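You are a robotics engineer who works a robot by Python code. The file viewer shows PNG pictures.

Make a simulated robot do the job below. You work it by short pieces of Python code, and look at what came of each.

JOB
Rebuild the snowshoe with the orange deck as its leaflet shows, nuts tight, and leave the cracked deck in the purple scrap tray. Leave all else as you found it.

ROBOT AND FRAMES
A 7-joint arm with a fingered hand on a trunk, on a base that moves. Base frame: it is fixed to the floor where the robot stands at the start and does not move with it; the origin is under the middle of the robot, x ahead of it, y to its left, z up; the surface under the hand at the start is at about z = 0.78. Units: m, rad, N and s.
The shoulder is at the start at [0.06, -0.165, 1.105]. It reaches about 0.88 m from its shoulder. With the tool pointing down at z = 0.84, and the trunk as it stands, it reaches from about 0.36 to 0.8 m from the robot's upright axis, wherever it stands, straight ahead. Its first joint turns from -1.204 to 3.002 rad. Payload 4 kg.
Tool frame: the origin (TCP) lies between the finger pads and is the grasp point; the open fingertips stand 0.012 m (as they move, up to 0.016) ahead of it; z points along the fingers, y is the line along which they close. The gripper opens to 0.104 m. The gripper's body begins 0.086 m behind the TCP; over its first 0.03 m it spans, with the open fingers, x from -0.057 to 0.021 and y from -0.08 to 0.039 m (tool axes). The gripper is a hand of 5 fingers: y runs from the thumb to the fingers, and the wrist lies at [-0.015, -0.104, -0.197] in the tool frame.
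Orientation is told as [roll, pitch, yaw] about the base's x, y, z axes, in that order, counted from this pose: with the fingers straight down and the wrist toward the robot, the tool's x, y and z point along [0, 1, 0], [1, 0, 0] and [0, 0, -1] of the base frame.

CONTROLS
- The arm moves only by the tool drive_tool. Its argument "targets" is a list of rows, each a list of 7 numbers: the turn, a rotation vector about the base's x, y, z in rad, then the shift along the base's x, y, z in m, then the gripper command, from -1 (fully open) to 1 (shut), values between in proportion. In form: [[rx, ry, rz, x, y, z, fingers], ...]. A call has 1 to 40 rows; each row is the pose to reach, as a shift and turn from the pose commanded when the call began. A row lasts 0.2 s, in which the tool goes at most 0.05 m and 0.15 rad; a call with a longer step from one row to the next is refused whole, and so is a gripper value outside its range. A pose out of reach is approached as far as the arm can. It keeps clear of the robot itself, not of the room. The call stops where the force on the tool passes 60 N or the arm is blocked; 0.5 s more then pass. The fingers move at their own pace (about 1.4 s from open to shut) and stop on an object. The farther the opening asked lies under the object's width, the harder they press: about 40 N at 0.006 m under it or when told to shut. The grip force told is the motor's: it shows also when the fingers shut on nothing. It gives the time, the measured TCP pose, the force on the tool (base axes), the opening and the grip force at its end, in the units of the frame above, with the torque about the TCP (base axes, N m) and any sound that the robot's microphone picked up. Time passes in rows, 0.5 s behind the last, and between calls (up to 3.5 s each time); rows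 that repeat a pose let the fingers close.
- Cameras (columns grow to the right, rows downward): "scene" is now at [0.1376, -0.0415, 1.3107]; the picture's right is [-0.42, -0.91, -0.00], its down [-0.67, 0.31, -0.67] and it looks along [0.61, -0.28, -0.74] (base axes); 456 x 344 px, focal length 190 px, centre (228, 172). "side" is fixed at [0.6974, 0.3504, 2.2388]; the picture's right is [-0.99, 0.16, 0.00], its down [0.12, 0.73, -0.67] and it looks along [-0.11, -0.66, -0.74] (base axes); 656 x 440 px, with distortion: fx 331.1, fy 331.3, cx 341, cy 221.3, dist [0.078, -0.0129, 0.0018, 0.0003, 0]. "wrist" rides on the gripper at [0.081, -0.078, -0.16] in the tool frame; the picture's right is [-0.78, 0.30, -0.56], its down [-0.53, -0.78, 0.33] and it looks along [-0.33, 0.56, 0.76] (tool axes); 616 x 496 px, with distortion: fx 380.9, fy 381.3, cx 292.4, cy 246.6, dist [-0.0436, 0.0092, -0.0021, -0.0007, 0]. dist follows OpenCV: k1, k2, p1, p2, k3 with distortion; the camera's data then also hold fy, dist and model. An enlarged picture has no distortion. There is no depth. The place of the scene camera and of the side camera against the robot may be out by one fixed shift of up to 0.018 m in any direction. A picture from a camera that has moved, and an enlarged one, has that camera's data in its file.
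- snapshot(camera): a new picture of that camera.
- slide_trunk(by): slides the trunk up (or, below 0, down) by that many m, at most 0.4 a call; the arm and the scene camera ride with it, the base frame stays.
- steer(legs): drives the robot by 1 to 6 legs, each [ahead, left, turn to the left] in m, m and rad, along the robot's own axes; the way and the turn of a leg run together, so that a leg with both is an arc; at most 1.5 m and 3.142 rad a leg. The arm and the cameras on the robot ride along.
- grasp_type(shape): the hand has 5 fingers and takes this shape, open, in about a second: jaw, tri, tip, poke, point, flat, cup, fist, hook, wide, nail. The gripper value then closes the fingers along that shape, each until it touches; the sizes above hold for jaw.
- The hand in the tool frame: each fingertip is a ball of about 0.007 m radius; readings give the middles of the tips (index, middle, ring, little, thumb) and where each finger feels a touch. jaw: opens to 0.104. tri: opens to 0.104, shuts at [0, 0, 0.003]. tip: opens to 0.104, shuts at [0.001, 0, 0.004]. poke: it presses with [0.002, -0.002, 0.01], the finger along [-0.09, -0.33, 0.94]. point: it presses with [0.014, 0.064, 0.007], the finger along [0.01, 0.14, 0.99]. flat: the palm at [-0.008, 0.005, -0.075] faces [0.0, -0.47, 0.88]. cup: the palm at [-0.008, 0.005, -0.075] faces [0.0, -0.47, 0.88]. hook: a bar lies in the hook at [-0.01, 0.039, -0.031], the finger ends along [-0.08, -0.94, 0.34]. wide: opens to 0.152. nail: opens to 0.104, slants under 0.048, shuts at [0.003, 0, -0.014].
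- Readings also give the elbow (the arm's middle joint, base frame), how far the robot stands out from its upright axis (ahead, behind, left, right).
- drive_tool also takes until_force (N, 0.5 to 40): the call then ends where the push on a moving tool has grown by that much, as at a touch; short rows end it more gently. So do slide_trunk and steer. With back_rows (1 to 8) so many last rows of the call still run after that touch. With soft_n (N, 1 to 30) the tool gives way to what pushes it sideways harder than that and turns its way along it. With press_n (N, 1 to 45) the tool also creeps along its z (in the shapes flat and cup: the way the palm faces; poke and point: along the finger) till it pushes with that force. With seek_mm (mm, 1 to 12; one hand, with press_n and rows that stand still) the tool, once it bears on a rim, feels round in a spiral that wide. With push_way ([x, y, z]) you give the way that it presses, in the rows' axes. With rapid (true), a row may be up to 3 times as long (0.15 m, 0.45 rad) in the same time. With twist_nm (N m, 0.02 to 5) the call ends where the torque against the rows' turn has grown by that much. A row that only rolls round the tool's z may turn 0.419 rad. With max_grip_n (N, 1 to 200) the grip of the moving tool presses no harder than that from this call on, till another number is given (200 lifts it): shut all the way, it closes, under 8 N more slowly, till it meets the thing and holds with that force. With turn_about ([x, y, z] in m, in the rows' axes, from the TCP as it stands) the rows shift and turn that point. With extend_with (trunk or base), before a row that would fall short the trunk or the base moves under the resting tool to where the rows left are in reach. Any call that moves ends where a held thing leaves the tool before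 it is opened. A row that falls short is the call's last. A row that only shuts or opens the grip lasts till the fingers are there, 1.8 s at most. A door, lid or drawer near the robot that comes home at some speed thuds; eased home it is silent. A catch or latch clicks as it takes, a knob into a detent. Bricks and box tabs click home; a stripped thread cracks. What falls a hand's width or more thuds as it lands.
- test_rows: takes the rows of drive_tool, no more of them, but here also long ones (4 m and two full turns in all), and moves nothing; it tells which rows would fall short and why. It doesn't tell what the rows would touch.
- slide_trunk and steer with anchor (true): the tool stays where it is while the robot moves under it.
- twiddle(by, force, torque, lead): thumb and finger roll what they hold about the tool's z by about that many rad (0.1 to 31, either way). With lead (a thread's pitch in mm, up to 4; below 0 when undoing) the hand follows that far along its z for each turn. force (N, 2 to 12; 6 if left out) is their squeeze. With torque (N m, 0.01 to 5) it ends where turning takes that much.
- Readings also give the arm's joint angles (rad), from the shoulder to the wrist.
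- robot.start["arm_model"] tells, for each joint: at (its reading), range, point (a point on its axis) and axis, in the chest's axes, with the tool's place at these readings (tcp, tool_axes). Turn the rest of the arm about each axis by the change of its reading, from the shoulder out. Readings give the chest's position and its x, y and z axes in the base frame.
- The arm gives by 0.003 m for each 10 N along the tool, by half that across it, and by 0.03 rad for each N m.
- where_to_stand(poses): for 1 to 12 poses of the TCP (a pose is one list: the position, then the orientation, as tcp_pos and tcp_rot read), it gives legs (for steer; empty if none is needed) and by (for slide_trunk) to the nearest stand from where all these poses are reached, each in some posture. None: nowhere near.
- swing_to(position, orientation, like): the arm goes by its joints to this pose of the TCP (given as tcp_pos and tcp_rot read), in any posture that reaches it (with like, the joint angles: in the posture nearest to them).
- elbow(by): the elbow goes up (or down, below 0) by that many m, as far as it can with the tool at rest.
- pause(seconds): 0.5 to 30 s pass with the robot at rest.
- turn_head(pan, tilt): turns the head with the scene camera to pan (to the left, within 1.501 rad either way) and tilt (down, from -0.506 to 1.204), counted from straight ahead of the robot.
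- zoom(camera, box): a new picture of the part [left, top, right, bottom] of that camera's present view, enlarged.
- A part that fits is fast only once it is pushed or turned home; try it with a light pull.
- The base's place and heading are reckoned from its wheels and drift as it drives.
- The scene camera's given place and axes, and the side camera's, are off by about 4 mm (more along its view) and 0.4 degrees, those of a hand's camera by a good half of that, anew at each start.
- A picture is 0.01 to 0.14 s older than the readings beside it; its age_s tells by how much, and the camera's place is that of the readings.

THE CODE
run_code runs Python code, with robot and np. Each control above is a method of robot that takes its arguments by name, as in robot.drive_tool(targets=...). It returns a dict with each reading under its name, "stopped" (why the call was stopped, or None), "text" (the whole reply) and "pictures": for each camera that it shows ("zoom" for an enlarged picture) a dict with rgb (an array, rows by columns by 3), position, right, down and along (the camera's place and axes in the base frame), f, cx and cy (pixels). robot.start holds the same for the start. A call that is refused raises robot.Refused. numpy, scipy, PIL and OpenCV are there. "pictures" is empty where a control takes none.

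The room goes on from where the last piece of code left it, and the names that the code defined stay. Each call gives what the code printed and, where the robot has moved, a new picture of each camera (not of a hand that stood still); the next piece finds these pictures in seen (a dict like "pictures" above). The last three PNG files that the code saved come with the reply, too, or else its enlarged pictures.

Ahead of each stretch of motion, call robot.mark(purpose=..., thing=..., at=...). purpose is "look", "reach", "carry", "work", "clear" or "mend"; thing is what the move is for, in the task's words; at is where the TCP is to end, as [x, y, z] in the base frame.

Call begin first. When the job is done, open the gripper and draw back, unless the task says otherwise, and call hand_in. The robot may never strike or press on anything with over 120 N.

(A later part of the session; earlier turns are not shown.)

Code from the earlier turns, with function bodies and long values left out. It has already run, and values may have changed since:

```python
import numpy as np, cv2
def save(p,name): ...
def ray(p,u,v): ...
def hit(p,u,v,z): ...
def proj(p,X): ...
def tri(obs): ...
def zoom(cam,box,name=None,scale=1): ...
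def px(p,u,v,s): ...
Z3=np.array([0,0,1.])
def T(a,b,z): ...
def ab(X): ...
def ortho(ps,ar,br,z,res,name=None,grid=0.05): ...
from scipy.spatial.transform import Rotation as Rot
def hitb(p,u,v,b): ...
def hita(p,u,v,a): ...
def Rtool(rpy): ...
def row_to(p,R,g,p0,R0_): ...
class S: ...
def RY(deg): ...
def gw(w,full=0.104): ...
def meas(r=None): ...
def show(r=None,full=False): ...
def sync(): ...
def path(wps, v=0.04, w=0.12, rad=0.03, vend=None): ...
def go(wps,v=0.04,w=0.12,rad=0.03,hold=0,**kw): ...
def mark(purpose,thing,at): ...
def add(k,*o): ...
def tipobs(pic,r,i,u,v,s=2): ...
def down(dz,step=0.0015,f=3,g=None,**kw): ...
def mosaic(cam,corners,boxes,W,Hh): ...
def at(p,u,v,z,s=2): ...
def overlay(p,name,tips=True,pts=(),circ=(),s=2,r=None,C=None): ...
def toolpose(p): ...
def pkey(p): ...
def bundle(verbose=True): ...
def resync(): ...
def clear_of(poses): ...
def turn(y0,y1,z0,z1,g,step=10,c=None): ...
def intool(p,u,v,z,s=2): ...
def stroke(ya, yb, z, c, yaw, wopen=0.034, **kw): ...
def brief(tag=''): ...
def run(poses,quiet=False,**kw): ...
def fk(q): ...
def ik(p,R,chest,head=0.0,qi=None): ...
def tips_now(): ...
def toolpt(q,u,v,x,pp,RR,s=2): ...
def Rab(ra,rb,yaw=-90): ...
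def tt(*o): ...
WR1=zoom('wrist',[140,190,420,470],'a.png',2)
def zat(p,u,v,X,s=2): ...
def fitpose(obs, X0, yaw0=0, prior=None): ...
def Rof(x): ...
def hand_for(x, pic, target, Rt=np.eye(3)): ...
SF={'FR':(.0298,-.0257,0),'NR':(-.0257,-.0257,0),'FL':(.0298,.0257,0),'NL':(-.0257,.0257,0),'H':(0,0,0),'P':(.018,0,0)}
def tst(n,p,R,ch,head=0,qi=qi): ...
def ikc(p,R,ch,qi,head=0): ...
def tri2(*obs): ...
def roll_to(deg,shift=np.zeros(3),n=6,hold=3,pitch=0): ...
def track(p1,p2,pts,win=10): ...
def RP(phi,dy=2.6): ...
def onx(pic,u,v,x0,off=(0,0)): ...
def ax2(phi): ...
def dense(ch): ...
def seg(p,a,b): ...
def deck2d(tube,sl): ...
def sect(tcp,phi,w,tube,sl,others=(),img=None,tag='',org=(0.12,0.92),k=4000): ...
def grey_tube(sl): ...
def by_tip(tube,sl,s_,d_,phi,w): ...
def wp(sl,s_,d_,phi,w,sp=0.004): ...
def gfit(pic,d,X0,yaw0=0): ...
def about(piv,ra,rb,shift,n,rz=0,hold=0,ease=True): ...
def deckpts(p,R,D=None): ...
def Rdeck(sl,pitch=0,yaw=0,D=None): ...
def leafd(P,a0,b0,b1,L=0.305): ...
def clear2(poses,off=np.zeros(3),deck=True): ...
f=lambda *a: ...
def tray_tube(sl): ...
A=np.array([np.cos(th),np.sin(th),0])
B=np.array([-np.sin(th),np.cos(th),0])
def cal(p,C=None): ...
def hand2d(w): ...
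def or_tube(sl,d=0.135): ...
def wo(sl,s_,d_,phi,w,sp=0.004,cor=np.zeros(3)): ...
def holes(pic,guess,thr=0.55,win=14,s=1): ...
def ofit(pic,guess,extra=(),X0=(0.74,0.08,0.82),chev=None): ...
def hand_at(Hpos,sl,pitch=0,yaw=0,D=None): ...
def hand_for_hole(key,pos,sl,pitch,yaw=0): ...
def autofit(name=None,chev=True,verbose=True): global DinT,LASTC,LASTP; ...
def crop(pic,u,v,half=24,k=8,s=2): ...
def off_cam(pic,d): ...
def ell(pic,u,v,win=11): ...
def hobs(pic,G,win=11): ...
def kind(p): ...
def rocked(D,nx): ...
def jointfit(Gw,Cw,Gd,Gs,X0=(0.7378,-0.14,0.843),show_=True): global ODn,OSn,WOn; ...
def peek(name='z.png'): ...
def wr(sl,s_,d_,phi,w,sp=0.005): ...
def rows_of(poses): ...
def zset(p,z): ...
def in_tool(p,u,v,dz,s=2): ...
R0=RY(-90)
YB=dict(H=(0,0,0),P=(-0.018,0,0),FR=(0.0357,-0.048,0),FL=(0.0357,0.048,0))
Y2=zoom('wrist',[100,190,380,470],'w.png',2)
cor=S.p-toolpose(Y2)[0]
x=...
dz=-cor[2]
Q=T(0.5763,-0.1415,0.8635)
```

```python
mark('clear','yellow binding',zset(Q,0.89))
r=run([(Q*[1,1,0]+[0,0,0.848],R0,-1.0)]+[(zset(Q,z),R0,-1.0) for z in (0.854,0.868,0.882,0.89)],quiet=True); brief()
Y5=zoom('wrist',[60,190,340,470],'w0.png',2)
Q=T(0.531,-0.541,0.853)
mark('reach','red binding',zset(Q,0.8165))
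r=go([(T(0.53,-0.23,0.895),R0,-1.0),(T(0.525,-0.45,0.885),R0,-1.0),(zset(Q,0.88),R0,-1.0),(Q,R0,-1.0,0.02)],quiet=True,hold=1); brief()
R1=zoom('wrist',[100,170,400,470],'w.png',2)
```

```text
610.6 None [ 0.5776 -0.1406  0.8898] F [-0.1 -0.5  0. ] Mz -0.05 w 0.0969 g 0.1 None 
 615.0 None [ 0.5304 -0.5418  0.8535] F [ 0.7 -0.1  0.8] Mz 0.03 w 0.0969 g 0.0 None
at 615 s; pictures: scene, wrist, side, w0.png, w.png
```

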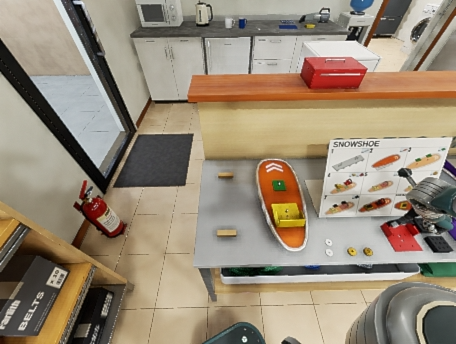

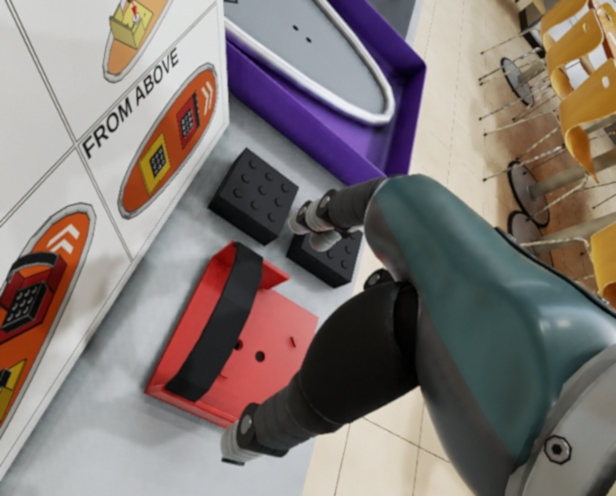

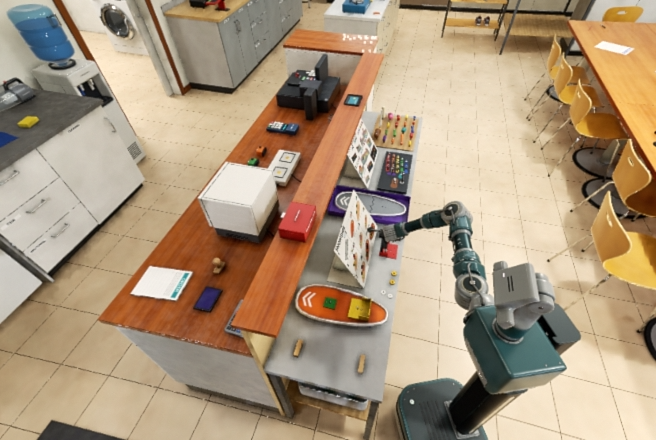

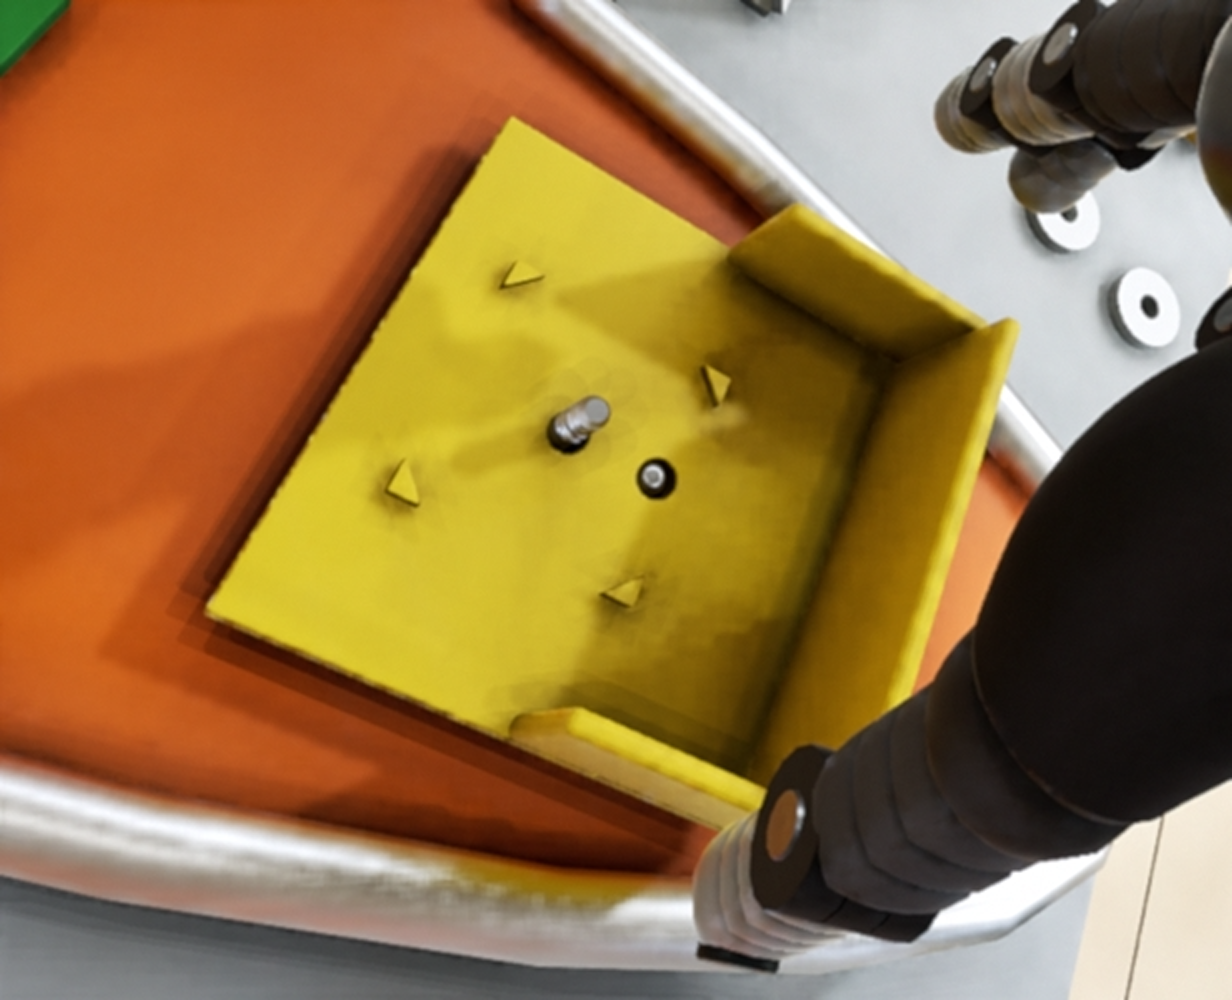

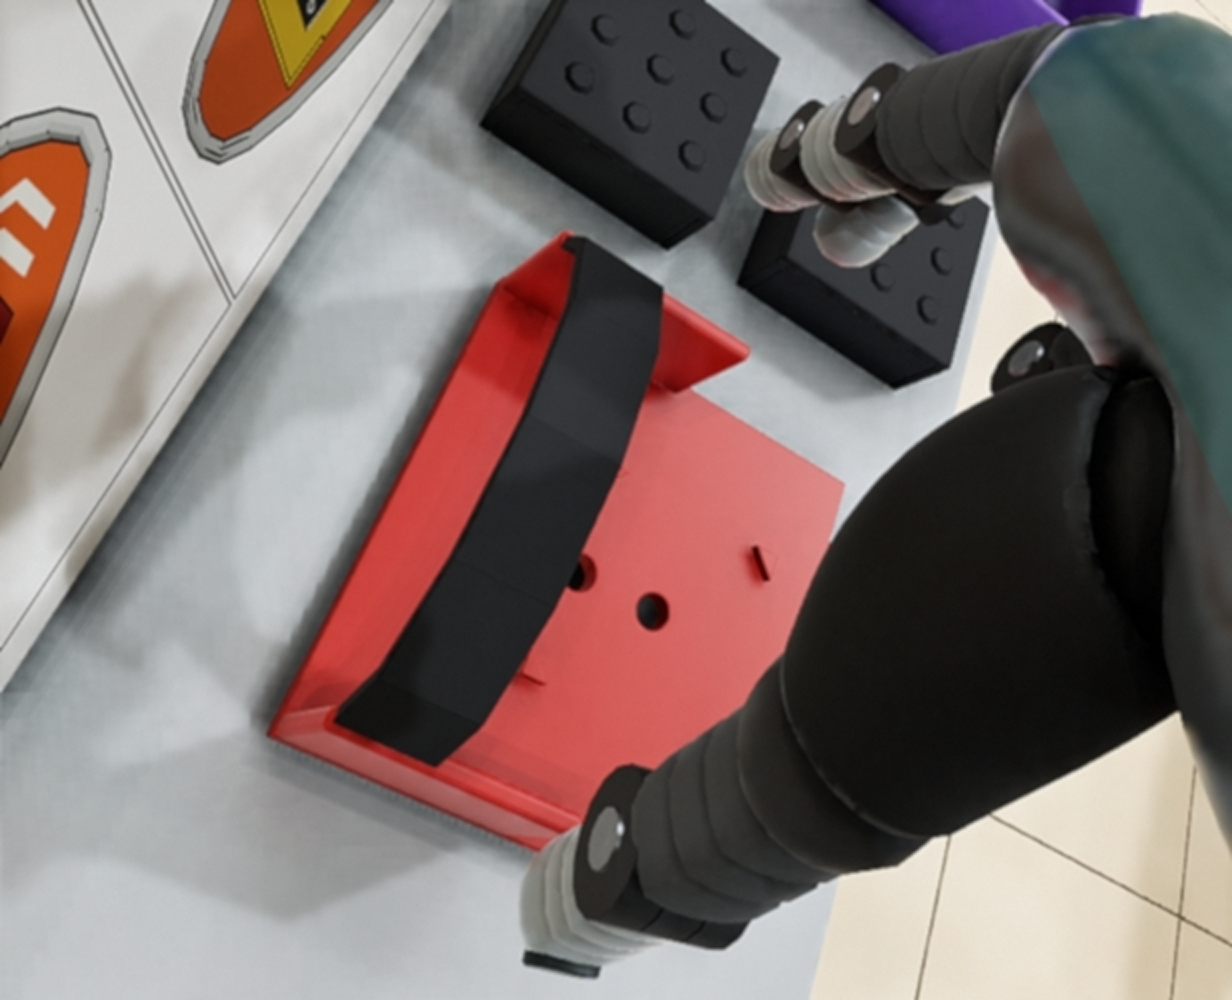

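```python
cor=S.p-toolpose(R1)[0]; print('cor',np.round(ab(cor),4),np.round(ab(Rot.from_matrix(toolpose(R1)[1]@S.R.T).as_rotvec())*57.3,2))
print('H',f(R1,653,611,0.7855),'P',f(R1,580,572,0.7855),'NR',f(R1,844,484,0.7855),'FL bottom',f(R1,270,735,0.7815),'sidewall foot',f(R1,683,389,0.7855))
print('wall top near R',f(R1,749,349,0.823))
PD=zoom('wrist',[190,130,390,300],'w.png',2)
x=fitpose([(Y5,568.5,431,2,YB['H']),(Y5,657,478,2,YB['P']),(Y5,514,116,2,YB['FR']),(Y5,208,606,2,YB['FL'])],[0.608,-0.141,0.824],0)
```

```text
cor [0.0008 0.0016 0.0009] [ 0.01 -0.09  0.21]
H [ 0.504  -0.5417  0.7855] P [ 0.5218 -0.5415  0.7855] NR [ 0.4692 -0.5895  0.7855] FL bottom [ 0.5608 -0.4934  0.7815] sidewall foot [ 0.5157 -0.5882  0.7855]
wall top near R [ 0.5216 -0.5829  0.823 ]
origin [ 0.6075 -0.1403  0.8241] tilt a,b / yaw [0.84 0.34 0.68] rms mm 0.026
at 617 s; pictures: w.png
```

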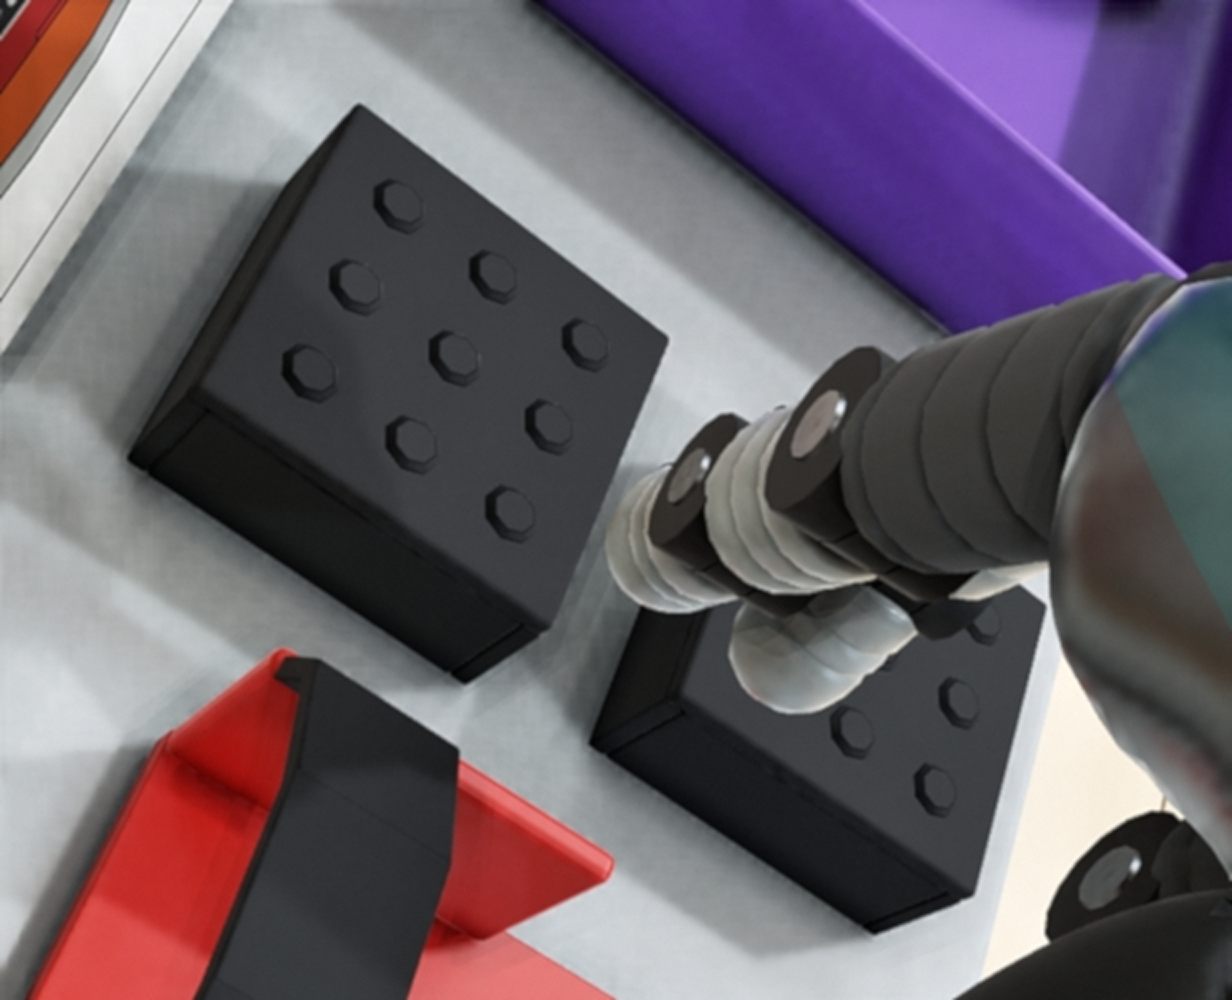

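```python
P=T(0.5318,-0.5412,0.816)
mark('reach','red binding',P)
r=go([(zset(P,0.835),R0,-1.0,0.015),(P,R0,-1.0,0.01)],quiet=True); brief()
r=run([(P,R0,1.0)],quiet=True,max_grip_n=18); brief()
mark('carry','red binding',T(0.72,-0.1415,0.885))
r=run([(zset(P,z),R0,1.0) for z in (0.819,0.826,0.835)],quiet=True); brief()
R2=zoom('wrist',[140,190,420,470],'w.png',2)
```

```text
619.2 None [ 0.5323 -0.5409  0.8164] F [ 0.3  0.  -0.1] Mz -0.01 w 0.0969 g 0.0 None 
 620.3 None [ 0.5307 -0.5408  0.8161] F [-0.9 -0.6  1.5] Mz 0.01 w 0.0933 g 18.1 [[0.0086, 0.0477, 0.0029], [-0.0095, 0.048, 0.0033], None, None, [0.0005, -0.0474, 0.0033]] 
 621.4 None [ 0.5324 -0.5414  0.8357] F [-0.4  0.4 -0.6] Mz 0.0 w 0.0933 g 17.7 [[0.0087, 0.0482, 0.0037], [-0.0083, 0.0466, 0.0038], None, None, [-0.0004, -0.0496, 0.0023]]
at 621 s; pictures: scene, wrist, side, w.png
```

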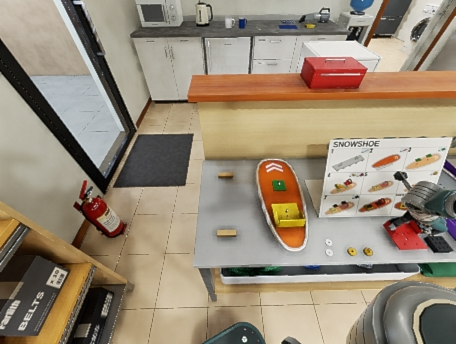

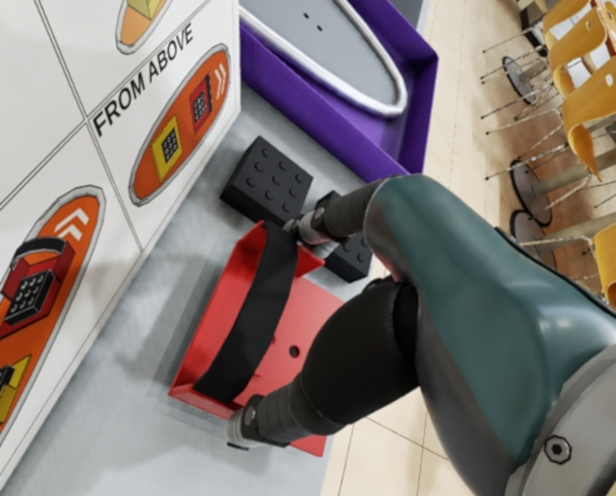

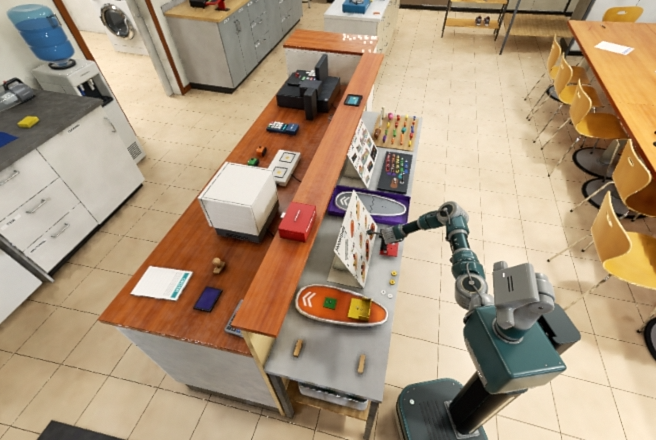

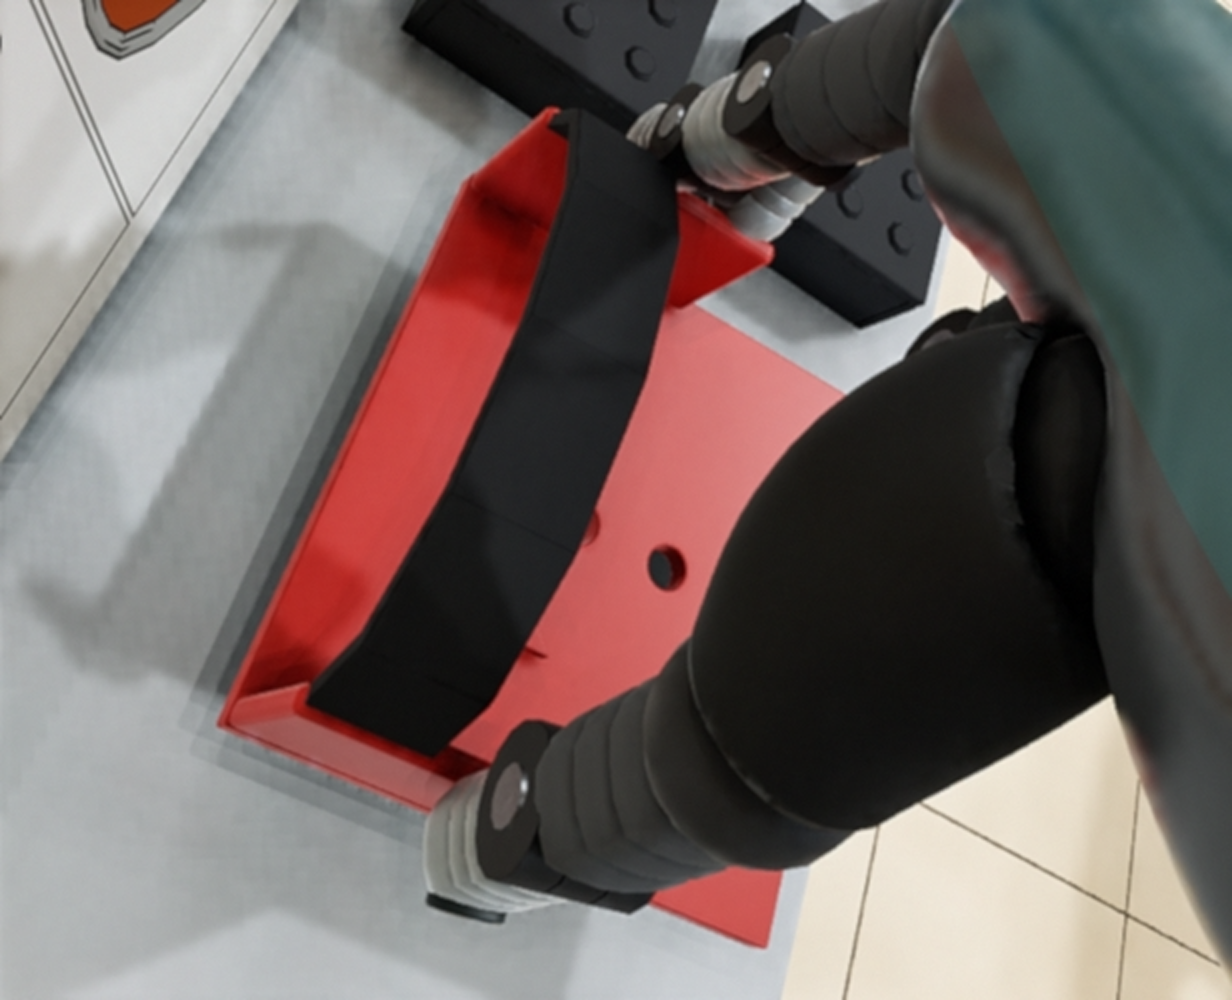

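```python
Q=T(0.692,-0.1415,0.888)
r=go([(T(0.53,-0.52,0.875),R0,1.0,0.025),(T(0.535,-0.30,0.915),R0,1.0,0.04),(T(0.585,-0.175,0.92),R0,1.0,0.04),(T(0.665,-0.1415,0.915),R0,1.0,0.035),(Q,R0,1.0,0.02)],quiet=True,hold=1); brief()
R3=zoom('wrist',[80,190,360,470],'w.png',2)
```

```text
625.6 None [ 0.694  -0.1404  0.8883] F [ 0.1 -0.1 -1.4] Mz -0.02 w 0.0922 g 17.9 [[0.009, 0.0467, 0.0041], [-0.0091, 0.048, 0.0043], None, None, [-0.0005, -0.0483, 0.0041]]
at 626 s; pictures: scene, wrist, side, w.png
```

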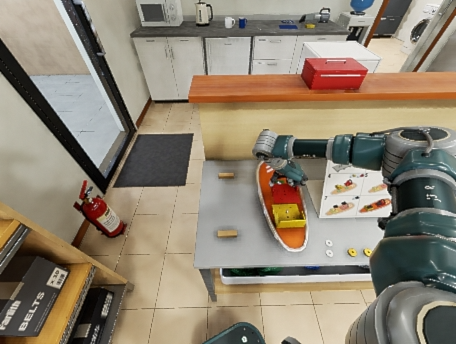

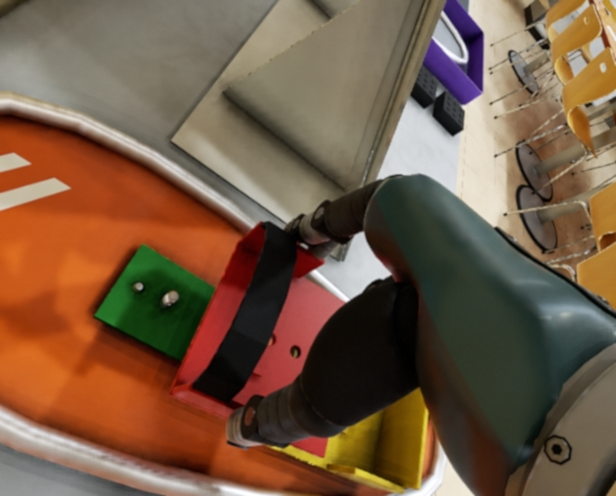

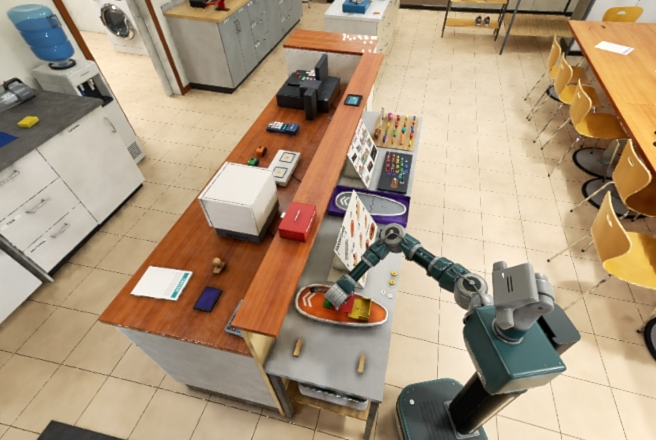

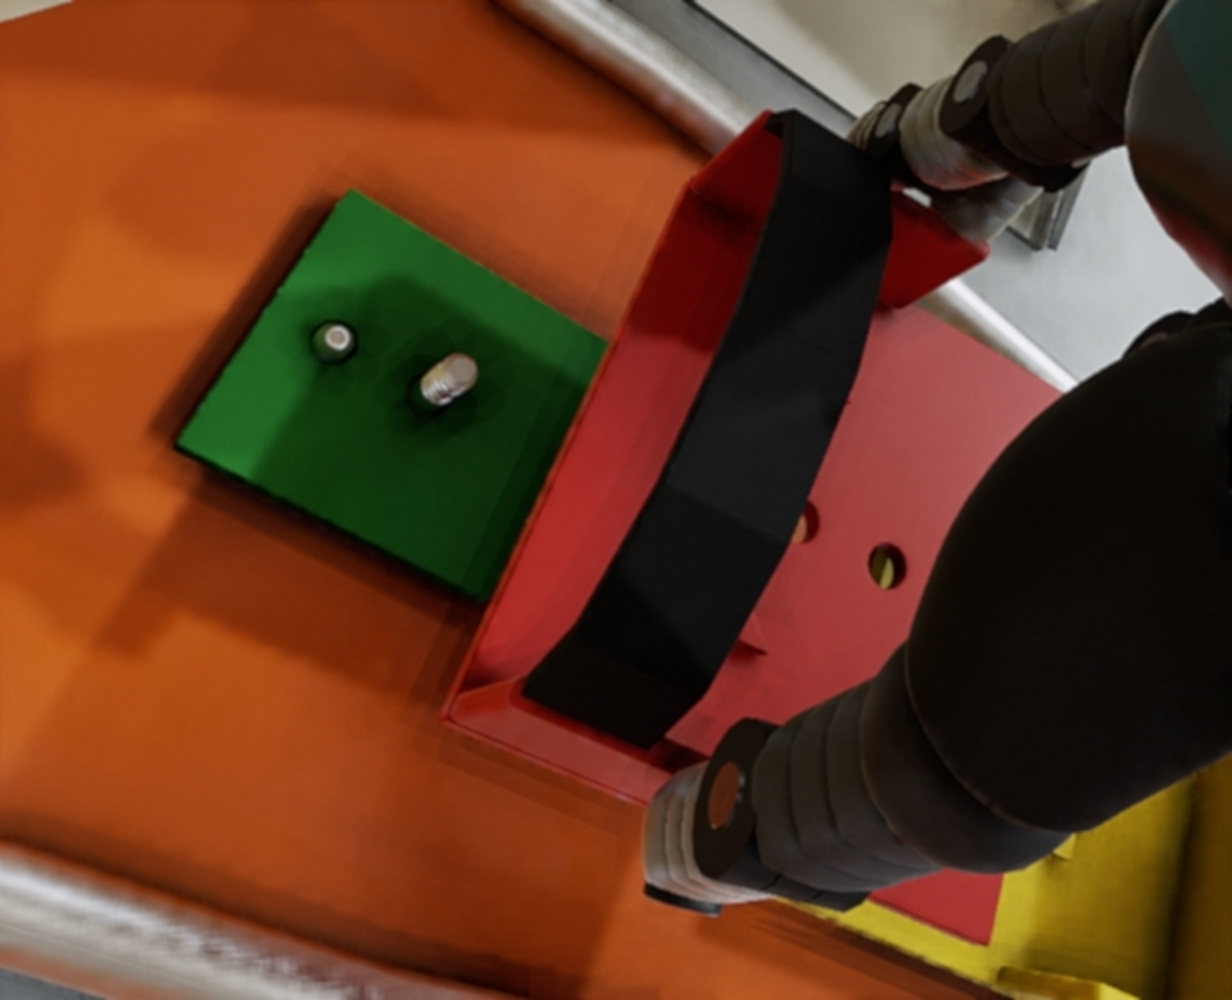

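```python
cor=S.p-toolpose(R3)[0]; print('cor',np.round(ab(cor),4),np.round(ab(Rot.from_matrix(toolpose(R3)[1]@S.R.T).as_rotvec())*57.3,2))
H_=at(R1,653,611,0.7855)
for z in (0.811,0.813,0.815,0.817): print(z,np.round(at(R1,749,349,z)-H_,4),np.round(at(R1,567,232,z)-H_,4))
RB=dict(H=(0,0,0),FLb=tuple(at(R1,270,735,0.7815)-H_),NLb=(-0.0355,0.048,-0.004),WN=tuple(at(R1,749,349,0.814)-H_),WF=tuple(at(R1,567,232,0.814)-H_))
for pic,pts in ((R2,dict(H=(667,567),FLb=(219,723),NLb=(767,947),WN=(774,251),WF=(551,107))),(R3,dict(H=(887,566),FLb=(443,718),NLb=(989,945),WN=(989,250),WF=(770,110)))):
    x=fitpose([(pic,*pts[k],2,RB[k]) for k in pts],ab(toolpose(pic)[0])+[-0.027,0,-0.031],0); print(np.round(x[:3]-ab(toolpose(pic)[0]),4))
print('stud',f(R3,463,369,0.8385),'pin',f(R3,338,337,0.8227),'holes',f(R3,334,343,0.8193))
x=fitpose([(R3,351,188,2,SF['FR']),(R3,179,443,2,SF['FL']),(R3,334,343,2,SF['P']),(R3,477,595,2,SF['NL'])],[0.738,-0.14,0.819],0)
```

```text
cor [-0.0013 -0.0001 -0.0009] [0.37 0.07 0.2 ]
0.811 [ 0.012  -0.0487  0.0255] [ 0.0569 -0.0483  0.0255]
0.813 [ 0.0129 -0.0474  0.0275] [ 0.0574 -0.0471  0.0275]
0.815 [ 0.0138 -0.0462  0.0295] [ 0.0578 -0.0458  0.0295]
0.817 [ 0.0148 -0.045   0.0315] [ 0.0583 -0.0446  0.0315]
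origin [ 0.5018 -0.5402  0.8062] tilt a,b / yaw [1.2  4.05 0.59] rms mm 0.747
[-0.0292  0.0006 -0.0287]
origin [ 0.6633 -0.1407  0.8601] tilt a,b / yaw [3.21 4.53 0.19] rms mm 0.682
[-0.03    0.0007 -0.0288]
stud [ 0.7384 -0.1418  0.8385] pin [ 0.7564 -0.1419  0.8227] holes [ 0.7562 -0.1418  0.8193]
origin [ 0.7379 -0.1434  0.813 ] tilt a,b / yaw [-3.63 -3.06 -0.  ] rms mm 0.094
at 626 s; pictures: none, as the robot has not moved
```

```python
for nlz in (0,-0.004):
  for nla in (-0.0355,):
    RB=dict(H=(0,0,0),FLb=tuple(at(R1,270,735,0.7815)-H_),NLb=(nla,0.048,nlz),WN=tuple(at(R1,749,349,0.8115)-H_),WF=tuple(at(R1,567,232,0.8115)-H_),FT=tuple(at(R1,683,389,0.7855)-H_),FW=None)
    print(nlz)
    for pic,pts in ((WR1,dict(H=(656,564),FLb=(210,714),NLb=(748,946),WN=(776,254),WF=(562,104))),(R2,dict(H=(667,567),FLb=(219,723),NLb=(767,947),WN=(774,251),WF=(551,107))),(R3,dict(H=(887,566),FLb=(443,718),NLb=(989,945),WN=(989,250),WF=(770,110)))):
        x=fitpose([(pic,*pts[k],2,RB[k]) for k in pts],ab(toolpose(pic)[0])+[-0.027,0,-0.031],0); print(np.round(x[:3]-ab(toolpose(pic)[0]),4))
p=zoom('side',[315,270,385,330],'s.png',2)
p=zoom('scene',[255,140,335,240],'c.png',2)
```

```text
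0
origin [ 0.739  -0.1334  0.825 ] tilt a,b / yaw [-0.49  0.23  0.55] rms mm 0.455
[-0.0277  0.0007 -0.0303]
origin [ 0.5021 -0.5403  0.8055] tilt a,b / yaw [-0.48  3.03  0.83] rms mm 0.386
[-0.0289  0.0006 -0.0294]
origin [ 0.6636 -0.1407  0.8595] tilt a,b / yaw [1.47 3.53 0.42] rms mm 0.294
[-0.0296  0.0007 -0.0294]
-0.004
origin [ 0.7388 -0.1333  0.826 ] tilt a,b / yaw [0.92 1.37 0.32] rms mm 0.866
[-0.028   0.0008 -0.0293]
origin [ 0.502  -0.5402  0.8066] tilt a,b / yaw [1.19 3.95 0.59] rms mm 0.736
[-0.0291  0.0007 -0.0283]
origin [ 0.6635 -0.1406  0.8606] tilt a,b / yaw [3.17 4.38 0.22] rms mm 0.664
[-0.0297  0.0008 -0.0283]
at 626 s; pictures: s.png, c.png
```

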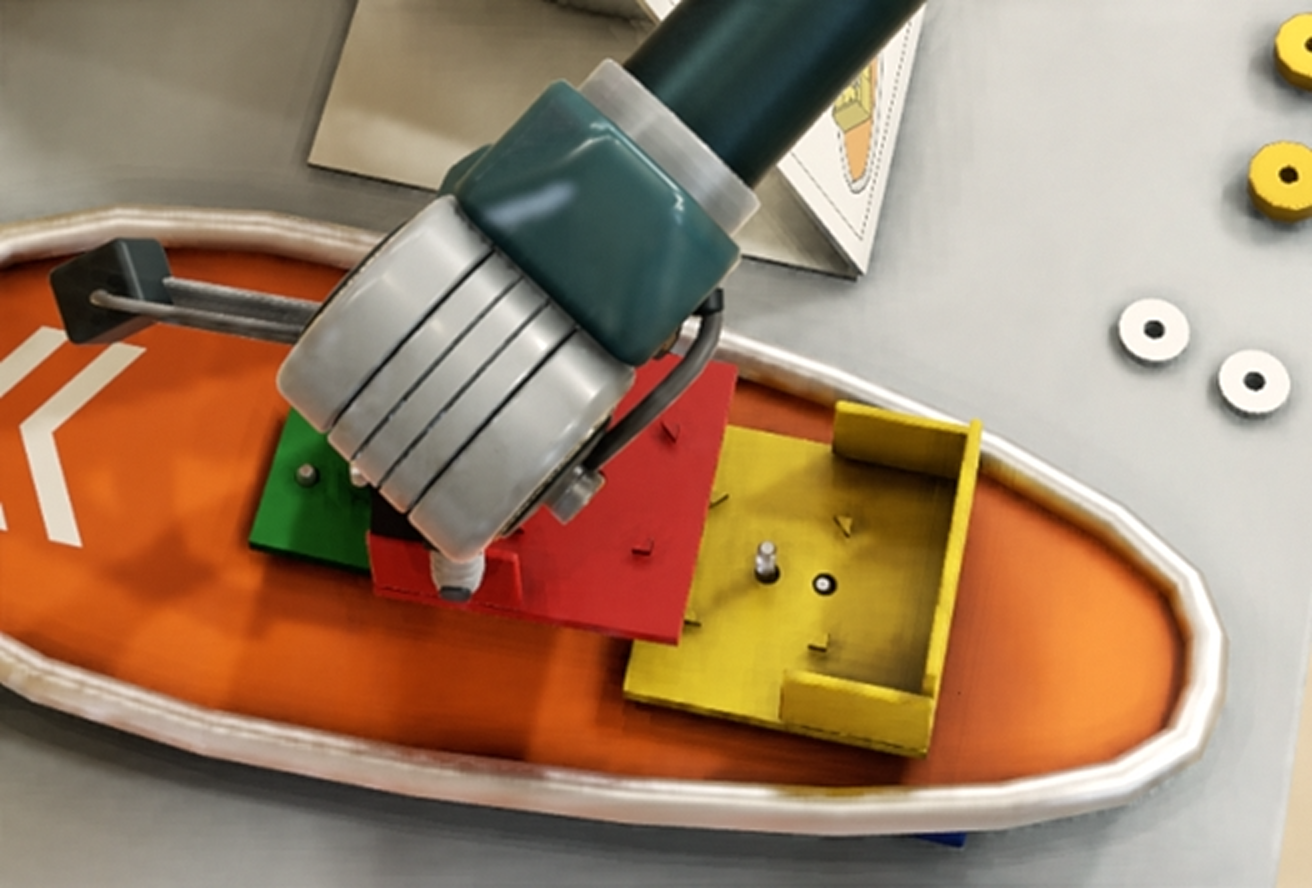

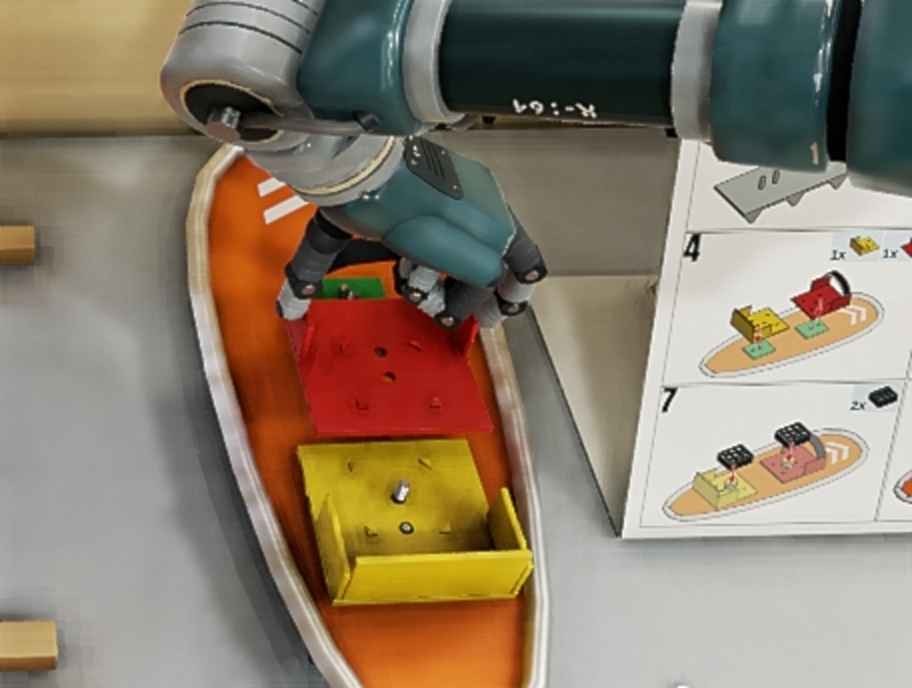

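```python
M3=np.array([A,B,Z3]).T
off=M3@np.array([-0.0296,0.0007,-0.0294]); hole0=S.p+off
Rr=Rab(-1.3,-3.2); off2=Rr@R0.T@off
tg=hole0+M3@np.array([0.0748,-0.0007,0]); print(ab(tg),ab(off2))
def tcp_for(zh): return zset(tg,zh)-off2
mark('carry','red binding',tcp_for(0.8237))
r=go([(tcp_for(0.853),Rr,1.0,0.018),(tcp_for(0.846),Rr,1.0,0.004),(tcp_for(0.839),Rr,1.0,0.002)],rad=0.004,quiet=True); brief()
R4=zoom('wrist',[140,190,420,470],'w.png',2)
p=zoom('scene',[255,140,335,240],'c.png',2)
```

```text
[ 0.7372 -0.1415  0.8586] [ 0.01398048  0.02624767 -0.029268  ]
Traceback (most recent call last):
  File "code194", line 7, in <module>
    r=go([(tcp_for(0.853),Rr,1.0,0.018),(tcp_for(0.846),Rr,1.0,0.004),(tcp_for(0.839),Rr,1.0,0.002)],rad=0.004,quiet=True); brief()
  File "code11", line 68, in go
    assert min(x[0] for x in c.values())>0.004,c
           ^^^^^^^^^^^^^^^^^^^^^^^^^^^^^^^^^^^
AssertionError: {'leaflet': (-0.025, 'cam'), 'counter': (0.001, 'wrist'), 'panel': (0.054, 'wrist')}
at 626 s; pictures: none, as the robot has not moved
```

```python
print(R0); print(S.R)
import types
used=set()
def names(c):
    s=set(c.co_names)
    for k in c.co_consts:
        if isinstance(k,types.CodeType): s|=names(k)
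    return s
for k,v in list(globals().items()):
    if isinstance(v,types.FunctionType) and v.__code__.co_filename.startswith('code'):
        for n_ in names(v.__code__):
            if n_ in globals() and not callable(globals()[n_]) and not isinstance(globals()[n_],types.ModuleType): used.add((n_,k))
from collections import defaultdict
d=defaultdict(list)
for n_,k in used: d[n_].append(k)
for n_ in d: print(n_,d[n_])
```

```text
[[ 0.9185844  -0.39522488  0.        ]
 [-0.39522488 -0.9185844   0.        ]
 [ 0.          0.         -1.        ]]
[[ 0.9185844  -0.39522488  0.        ]
 [-0.39522488 -0.9185844  -0.        ]
 [ 0.          0.         -1.        ]]
DinT ['deckpts', 'autofit', 'hand_for_hole', 'hand_at', 'Rdeck']
A ['Rab', 'roll_to', 'ab', 'hita', 'Rdeck', 'T', 'about', 'fitpose', 'ortho']
g ['run', 'about', 'roll_to', 'down', 'path', 'tips_now']
r ['meas', 'run', 'show', 'overlay', 'brief']
GF ['gfit', 'autofit', 'hobs', 'jointfit', 'ofit', 'hand_for_hole']
Z3 ['ofit', 'rocked', 'fitpose', 'ortho', 'gfit', 'Rdeck', 'T', 'about']
R ['roll_to', 'sync', 'rows_of', 'run', 'stroke', 'about', 'down', 'path']
robot ['mark', 'zoom', 'tips_now', 'run']
FS ['peek', 'jointfit']
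DTH ['cal', 'off_cam']
p ['about', 'roll_to', 'down', 'path', 'sync', 'resync', 'rows_of', 'run', 'show', 'stroke']
off2 ['tcp_for']
pp ['tt', 'onx']
AX ['fk']
RR ['onx', 'tt']
B ['roll_to', 'hitb', 'about', 'fitpose', 'ortho', 'Rab', 'ab', 'Rdeck', 'T']
WOn ['jointfit']
CAMR ['toolpose']
x ['ikc', 'ik', 'bundle', 'fitpose']
HS ['clear2']
ODn ['jointfit']
FIX ['tipobs', 'bundle']
AG ['gfit', 'wr', 'wo', 'ofit', 'wp']
th ['RY']
OUT ['deckpts']
tg ['tcp_for']
OSn ['jointfit']
TC0 ['fk']
RS ['peek', 'jointfit']
q0 ['fk']
TR0 ['fk']
OBS ['add', 'bundle']
LIM ['ik']
NR ['turn']
PP ['fk']
LOW ['tray_tube']
TUBE ['roll_to']
R0 ['Rtool']
CAL ['_cal0', 'bundle']
MT ['Rof']
WW ['tray_tube']
CAMP ['toolpose']
cor ['wr']
at 626 s; pictures: none, as the robot has not moved
```

```python
RD=R0.copy()
R0=np.array([[0,1,0],[1,0,0],[0,0,-1]],float).T
assert np.allclose(RY(-90),RD,atol=1e-6) and np.allclose(S.R,RD,atol=1e-6)
Rr=Rab(-1.3,-3.2); off2=Rr@RD.T@off; print(ab(off2), ab(tcp_for(0.8237)))
mark('carry','red binding',tcp_for(0.8237))
r=go([(tcp_for(0.853),Rr,1.0,0.018),(tcp_for(0.846),Rr,1.0,0.004),(tcp_for(0.839),Rr,1.0,0.002)],rad=0.004,quiet=True); brief()
R4=zoom('wrist',[140,190,420,470],'w.png',2)
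p=zoom('scene',[255,140,335,240],'c.png',2)
```

```text
[-2.79123938e-02  1.44099820e-05 -3.10146427e-02] [ 0.76511239 -0.14151441  0.85471464]
 627.9 None [ 0.7664 -0.1401  0.8725] F [ 2.5 -0.   4.8] Mz -0.03 w 0.093 g 18.0 [[0.0092, 0.0478, 0.005], [-0.0088, 0.0481, 0.0031], None, None, [-0.0001, -0.0481, 0.0019]]
at 628 s; pictures: scene, wrist, side, w.png, c.png
```

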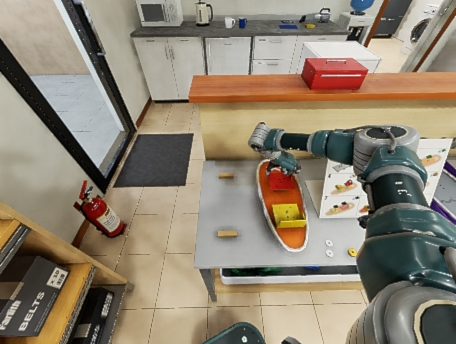

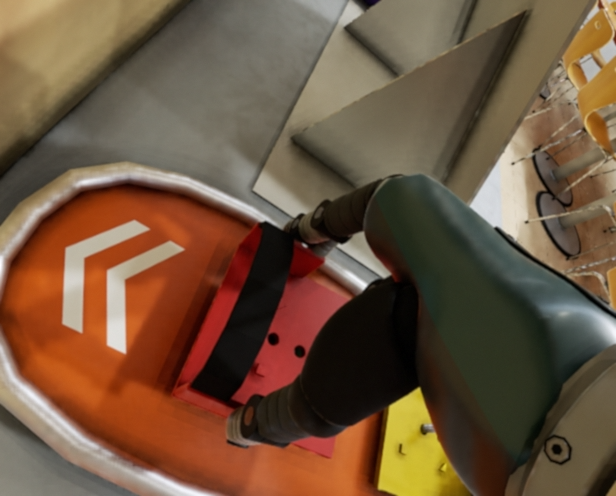

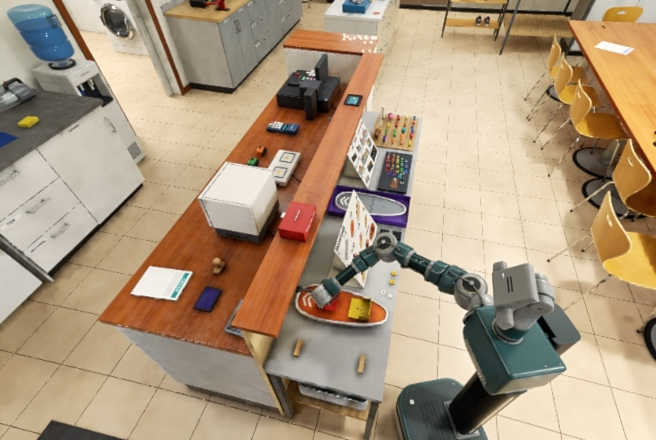

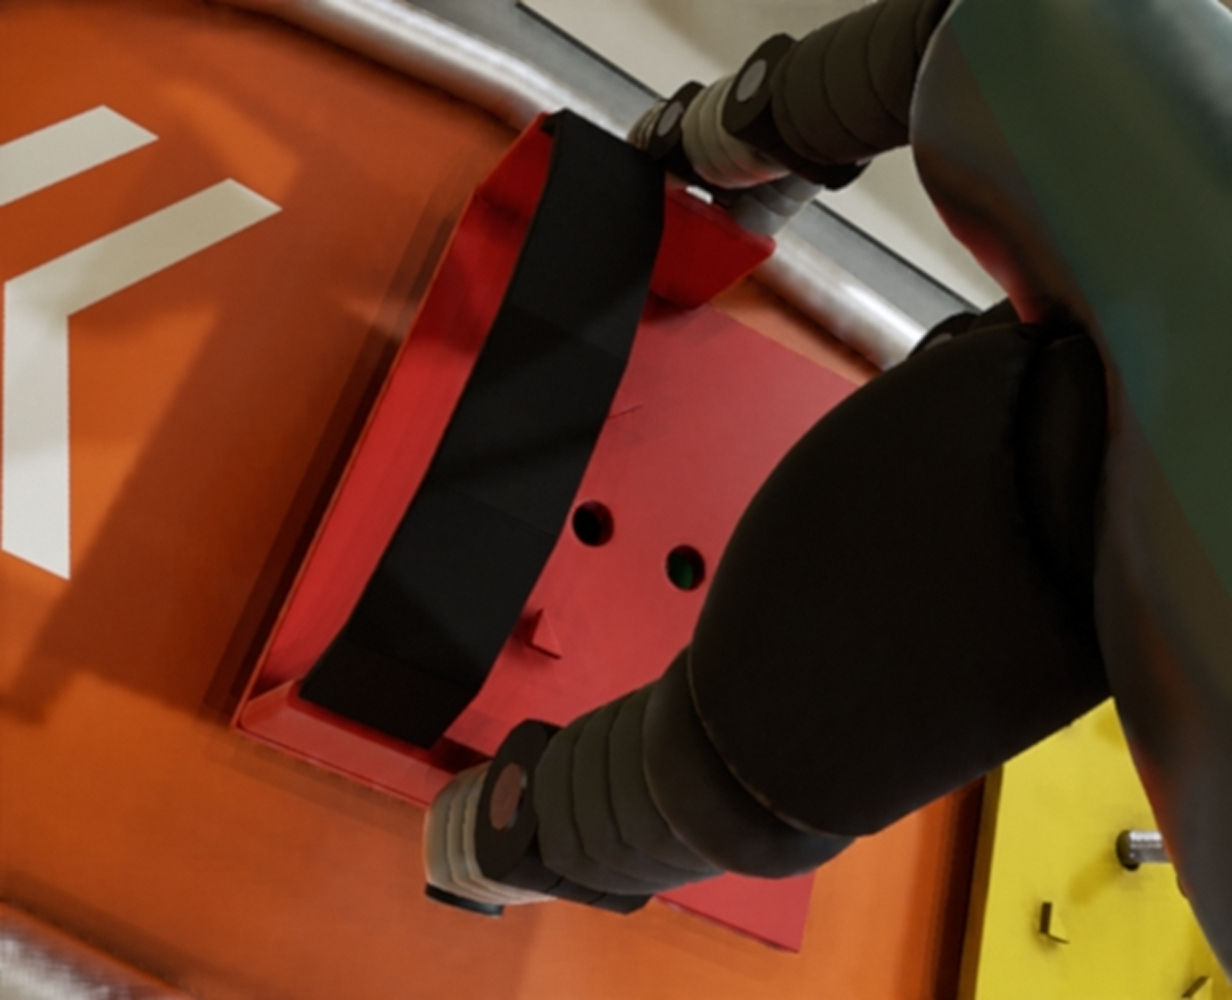

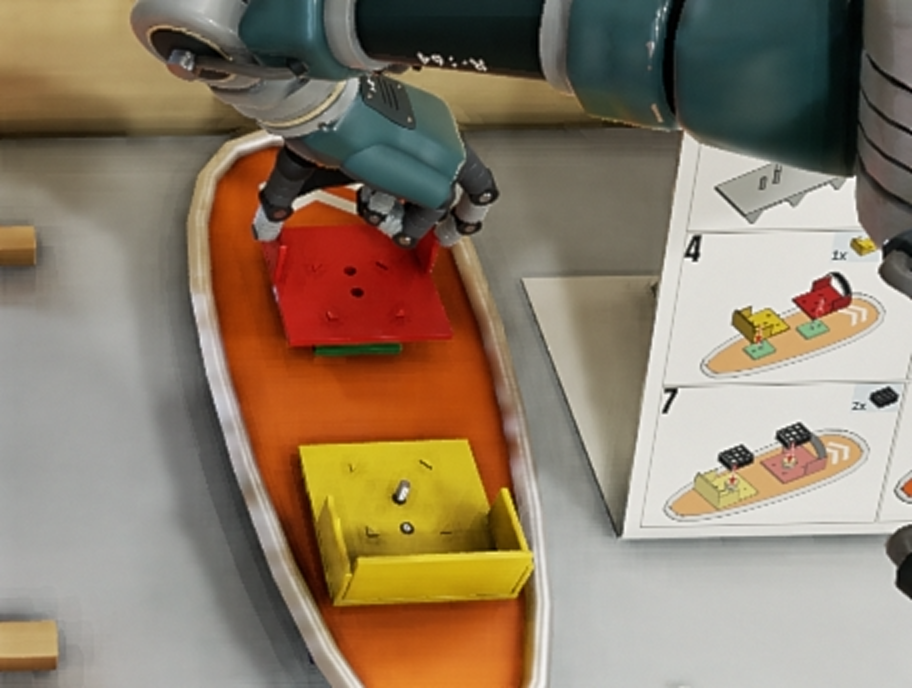

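```python
cor=S.p-toolpose(R4)[0]; print('cor',np.round(ab(cor),4),np.round(ab(Rot.from_matrix(toolpose(R4)[1]@S.R.T).as_rotvec())*57.3,2))
RB['NLb']=(-0.0355,0.048,0); RB['P']=(0.018,0,0)
pts=dict(H=(686.5,567.5),P=(593,523.5),FLb=(232,724),NLb=(801,951),WN=(776,245),WF=(541,114))
x4=fitpose([(R4,*pts[k],2,RB[k]) for k in pts],ab(toolpose(R4)[0])+[-0.027,0,-0.031],0); print(np.round(x4[:3]-ab(toolpose(R4)[0]),4))
print('rear hole',f(R4,1133,850,0.8237))
Z4=zoom('wrist',[262,322,322,372],'w.png',2)
Z5=zoom('wrist',[370,390,470,490],'w0.png',2)
```

```text
cor [ 0.0002 -0.002  -0.002 ] [0.37 0.12 0.13]
origin [ 0.7354 -0.1399  0.8432] tilt a,b / yaw [-0.35  5.99  0.19] rms mm 0.386
[-0.0295 -0.0004 -0.0287]
rear hole [ 0.6069 -0.1402  0.8237]
at 628 s; pictures: w.png, w0.png
```

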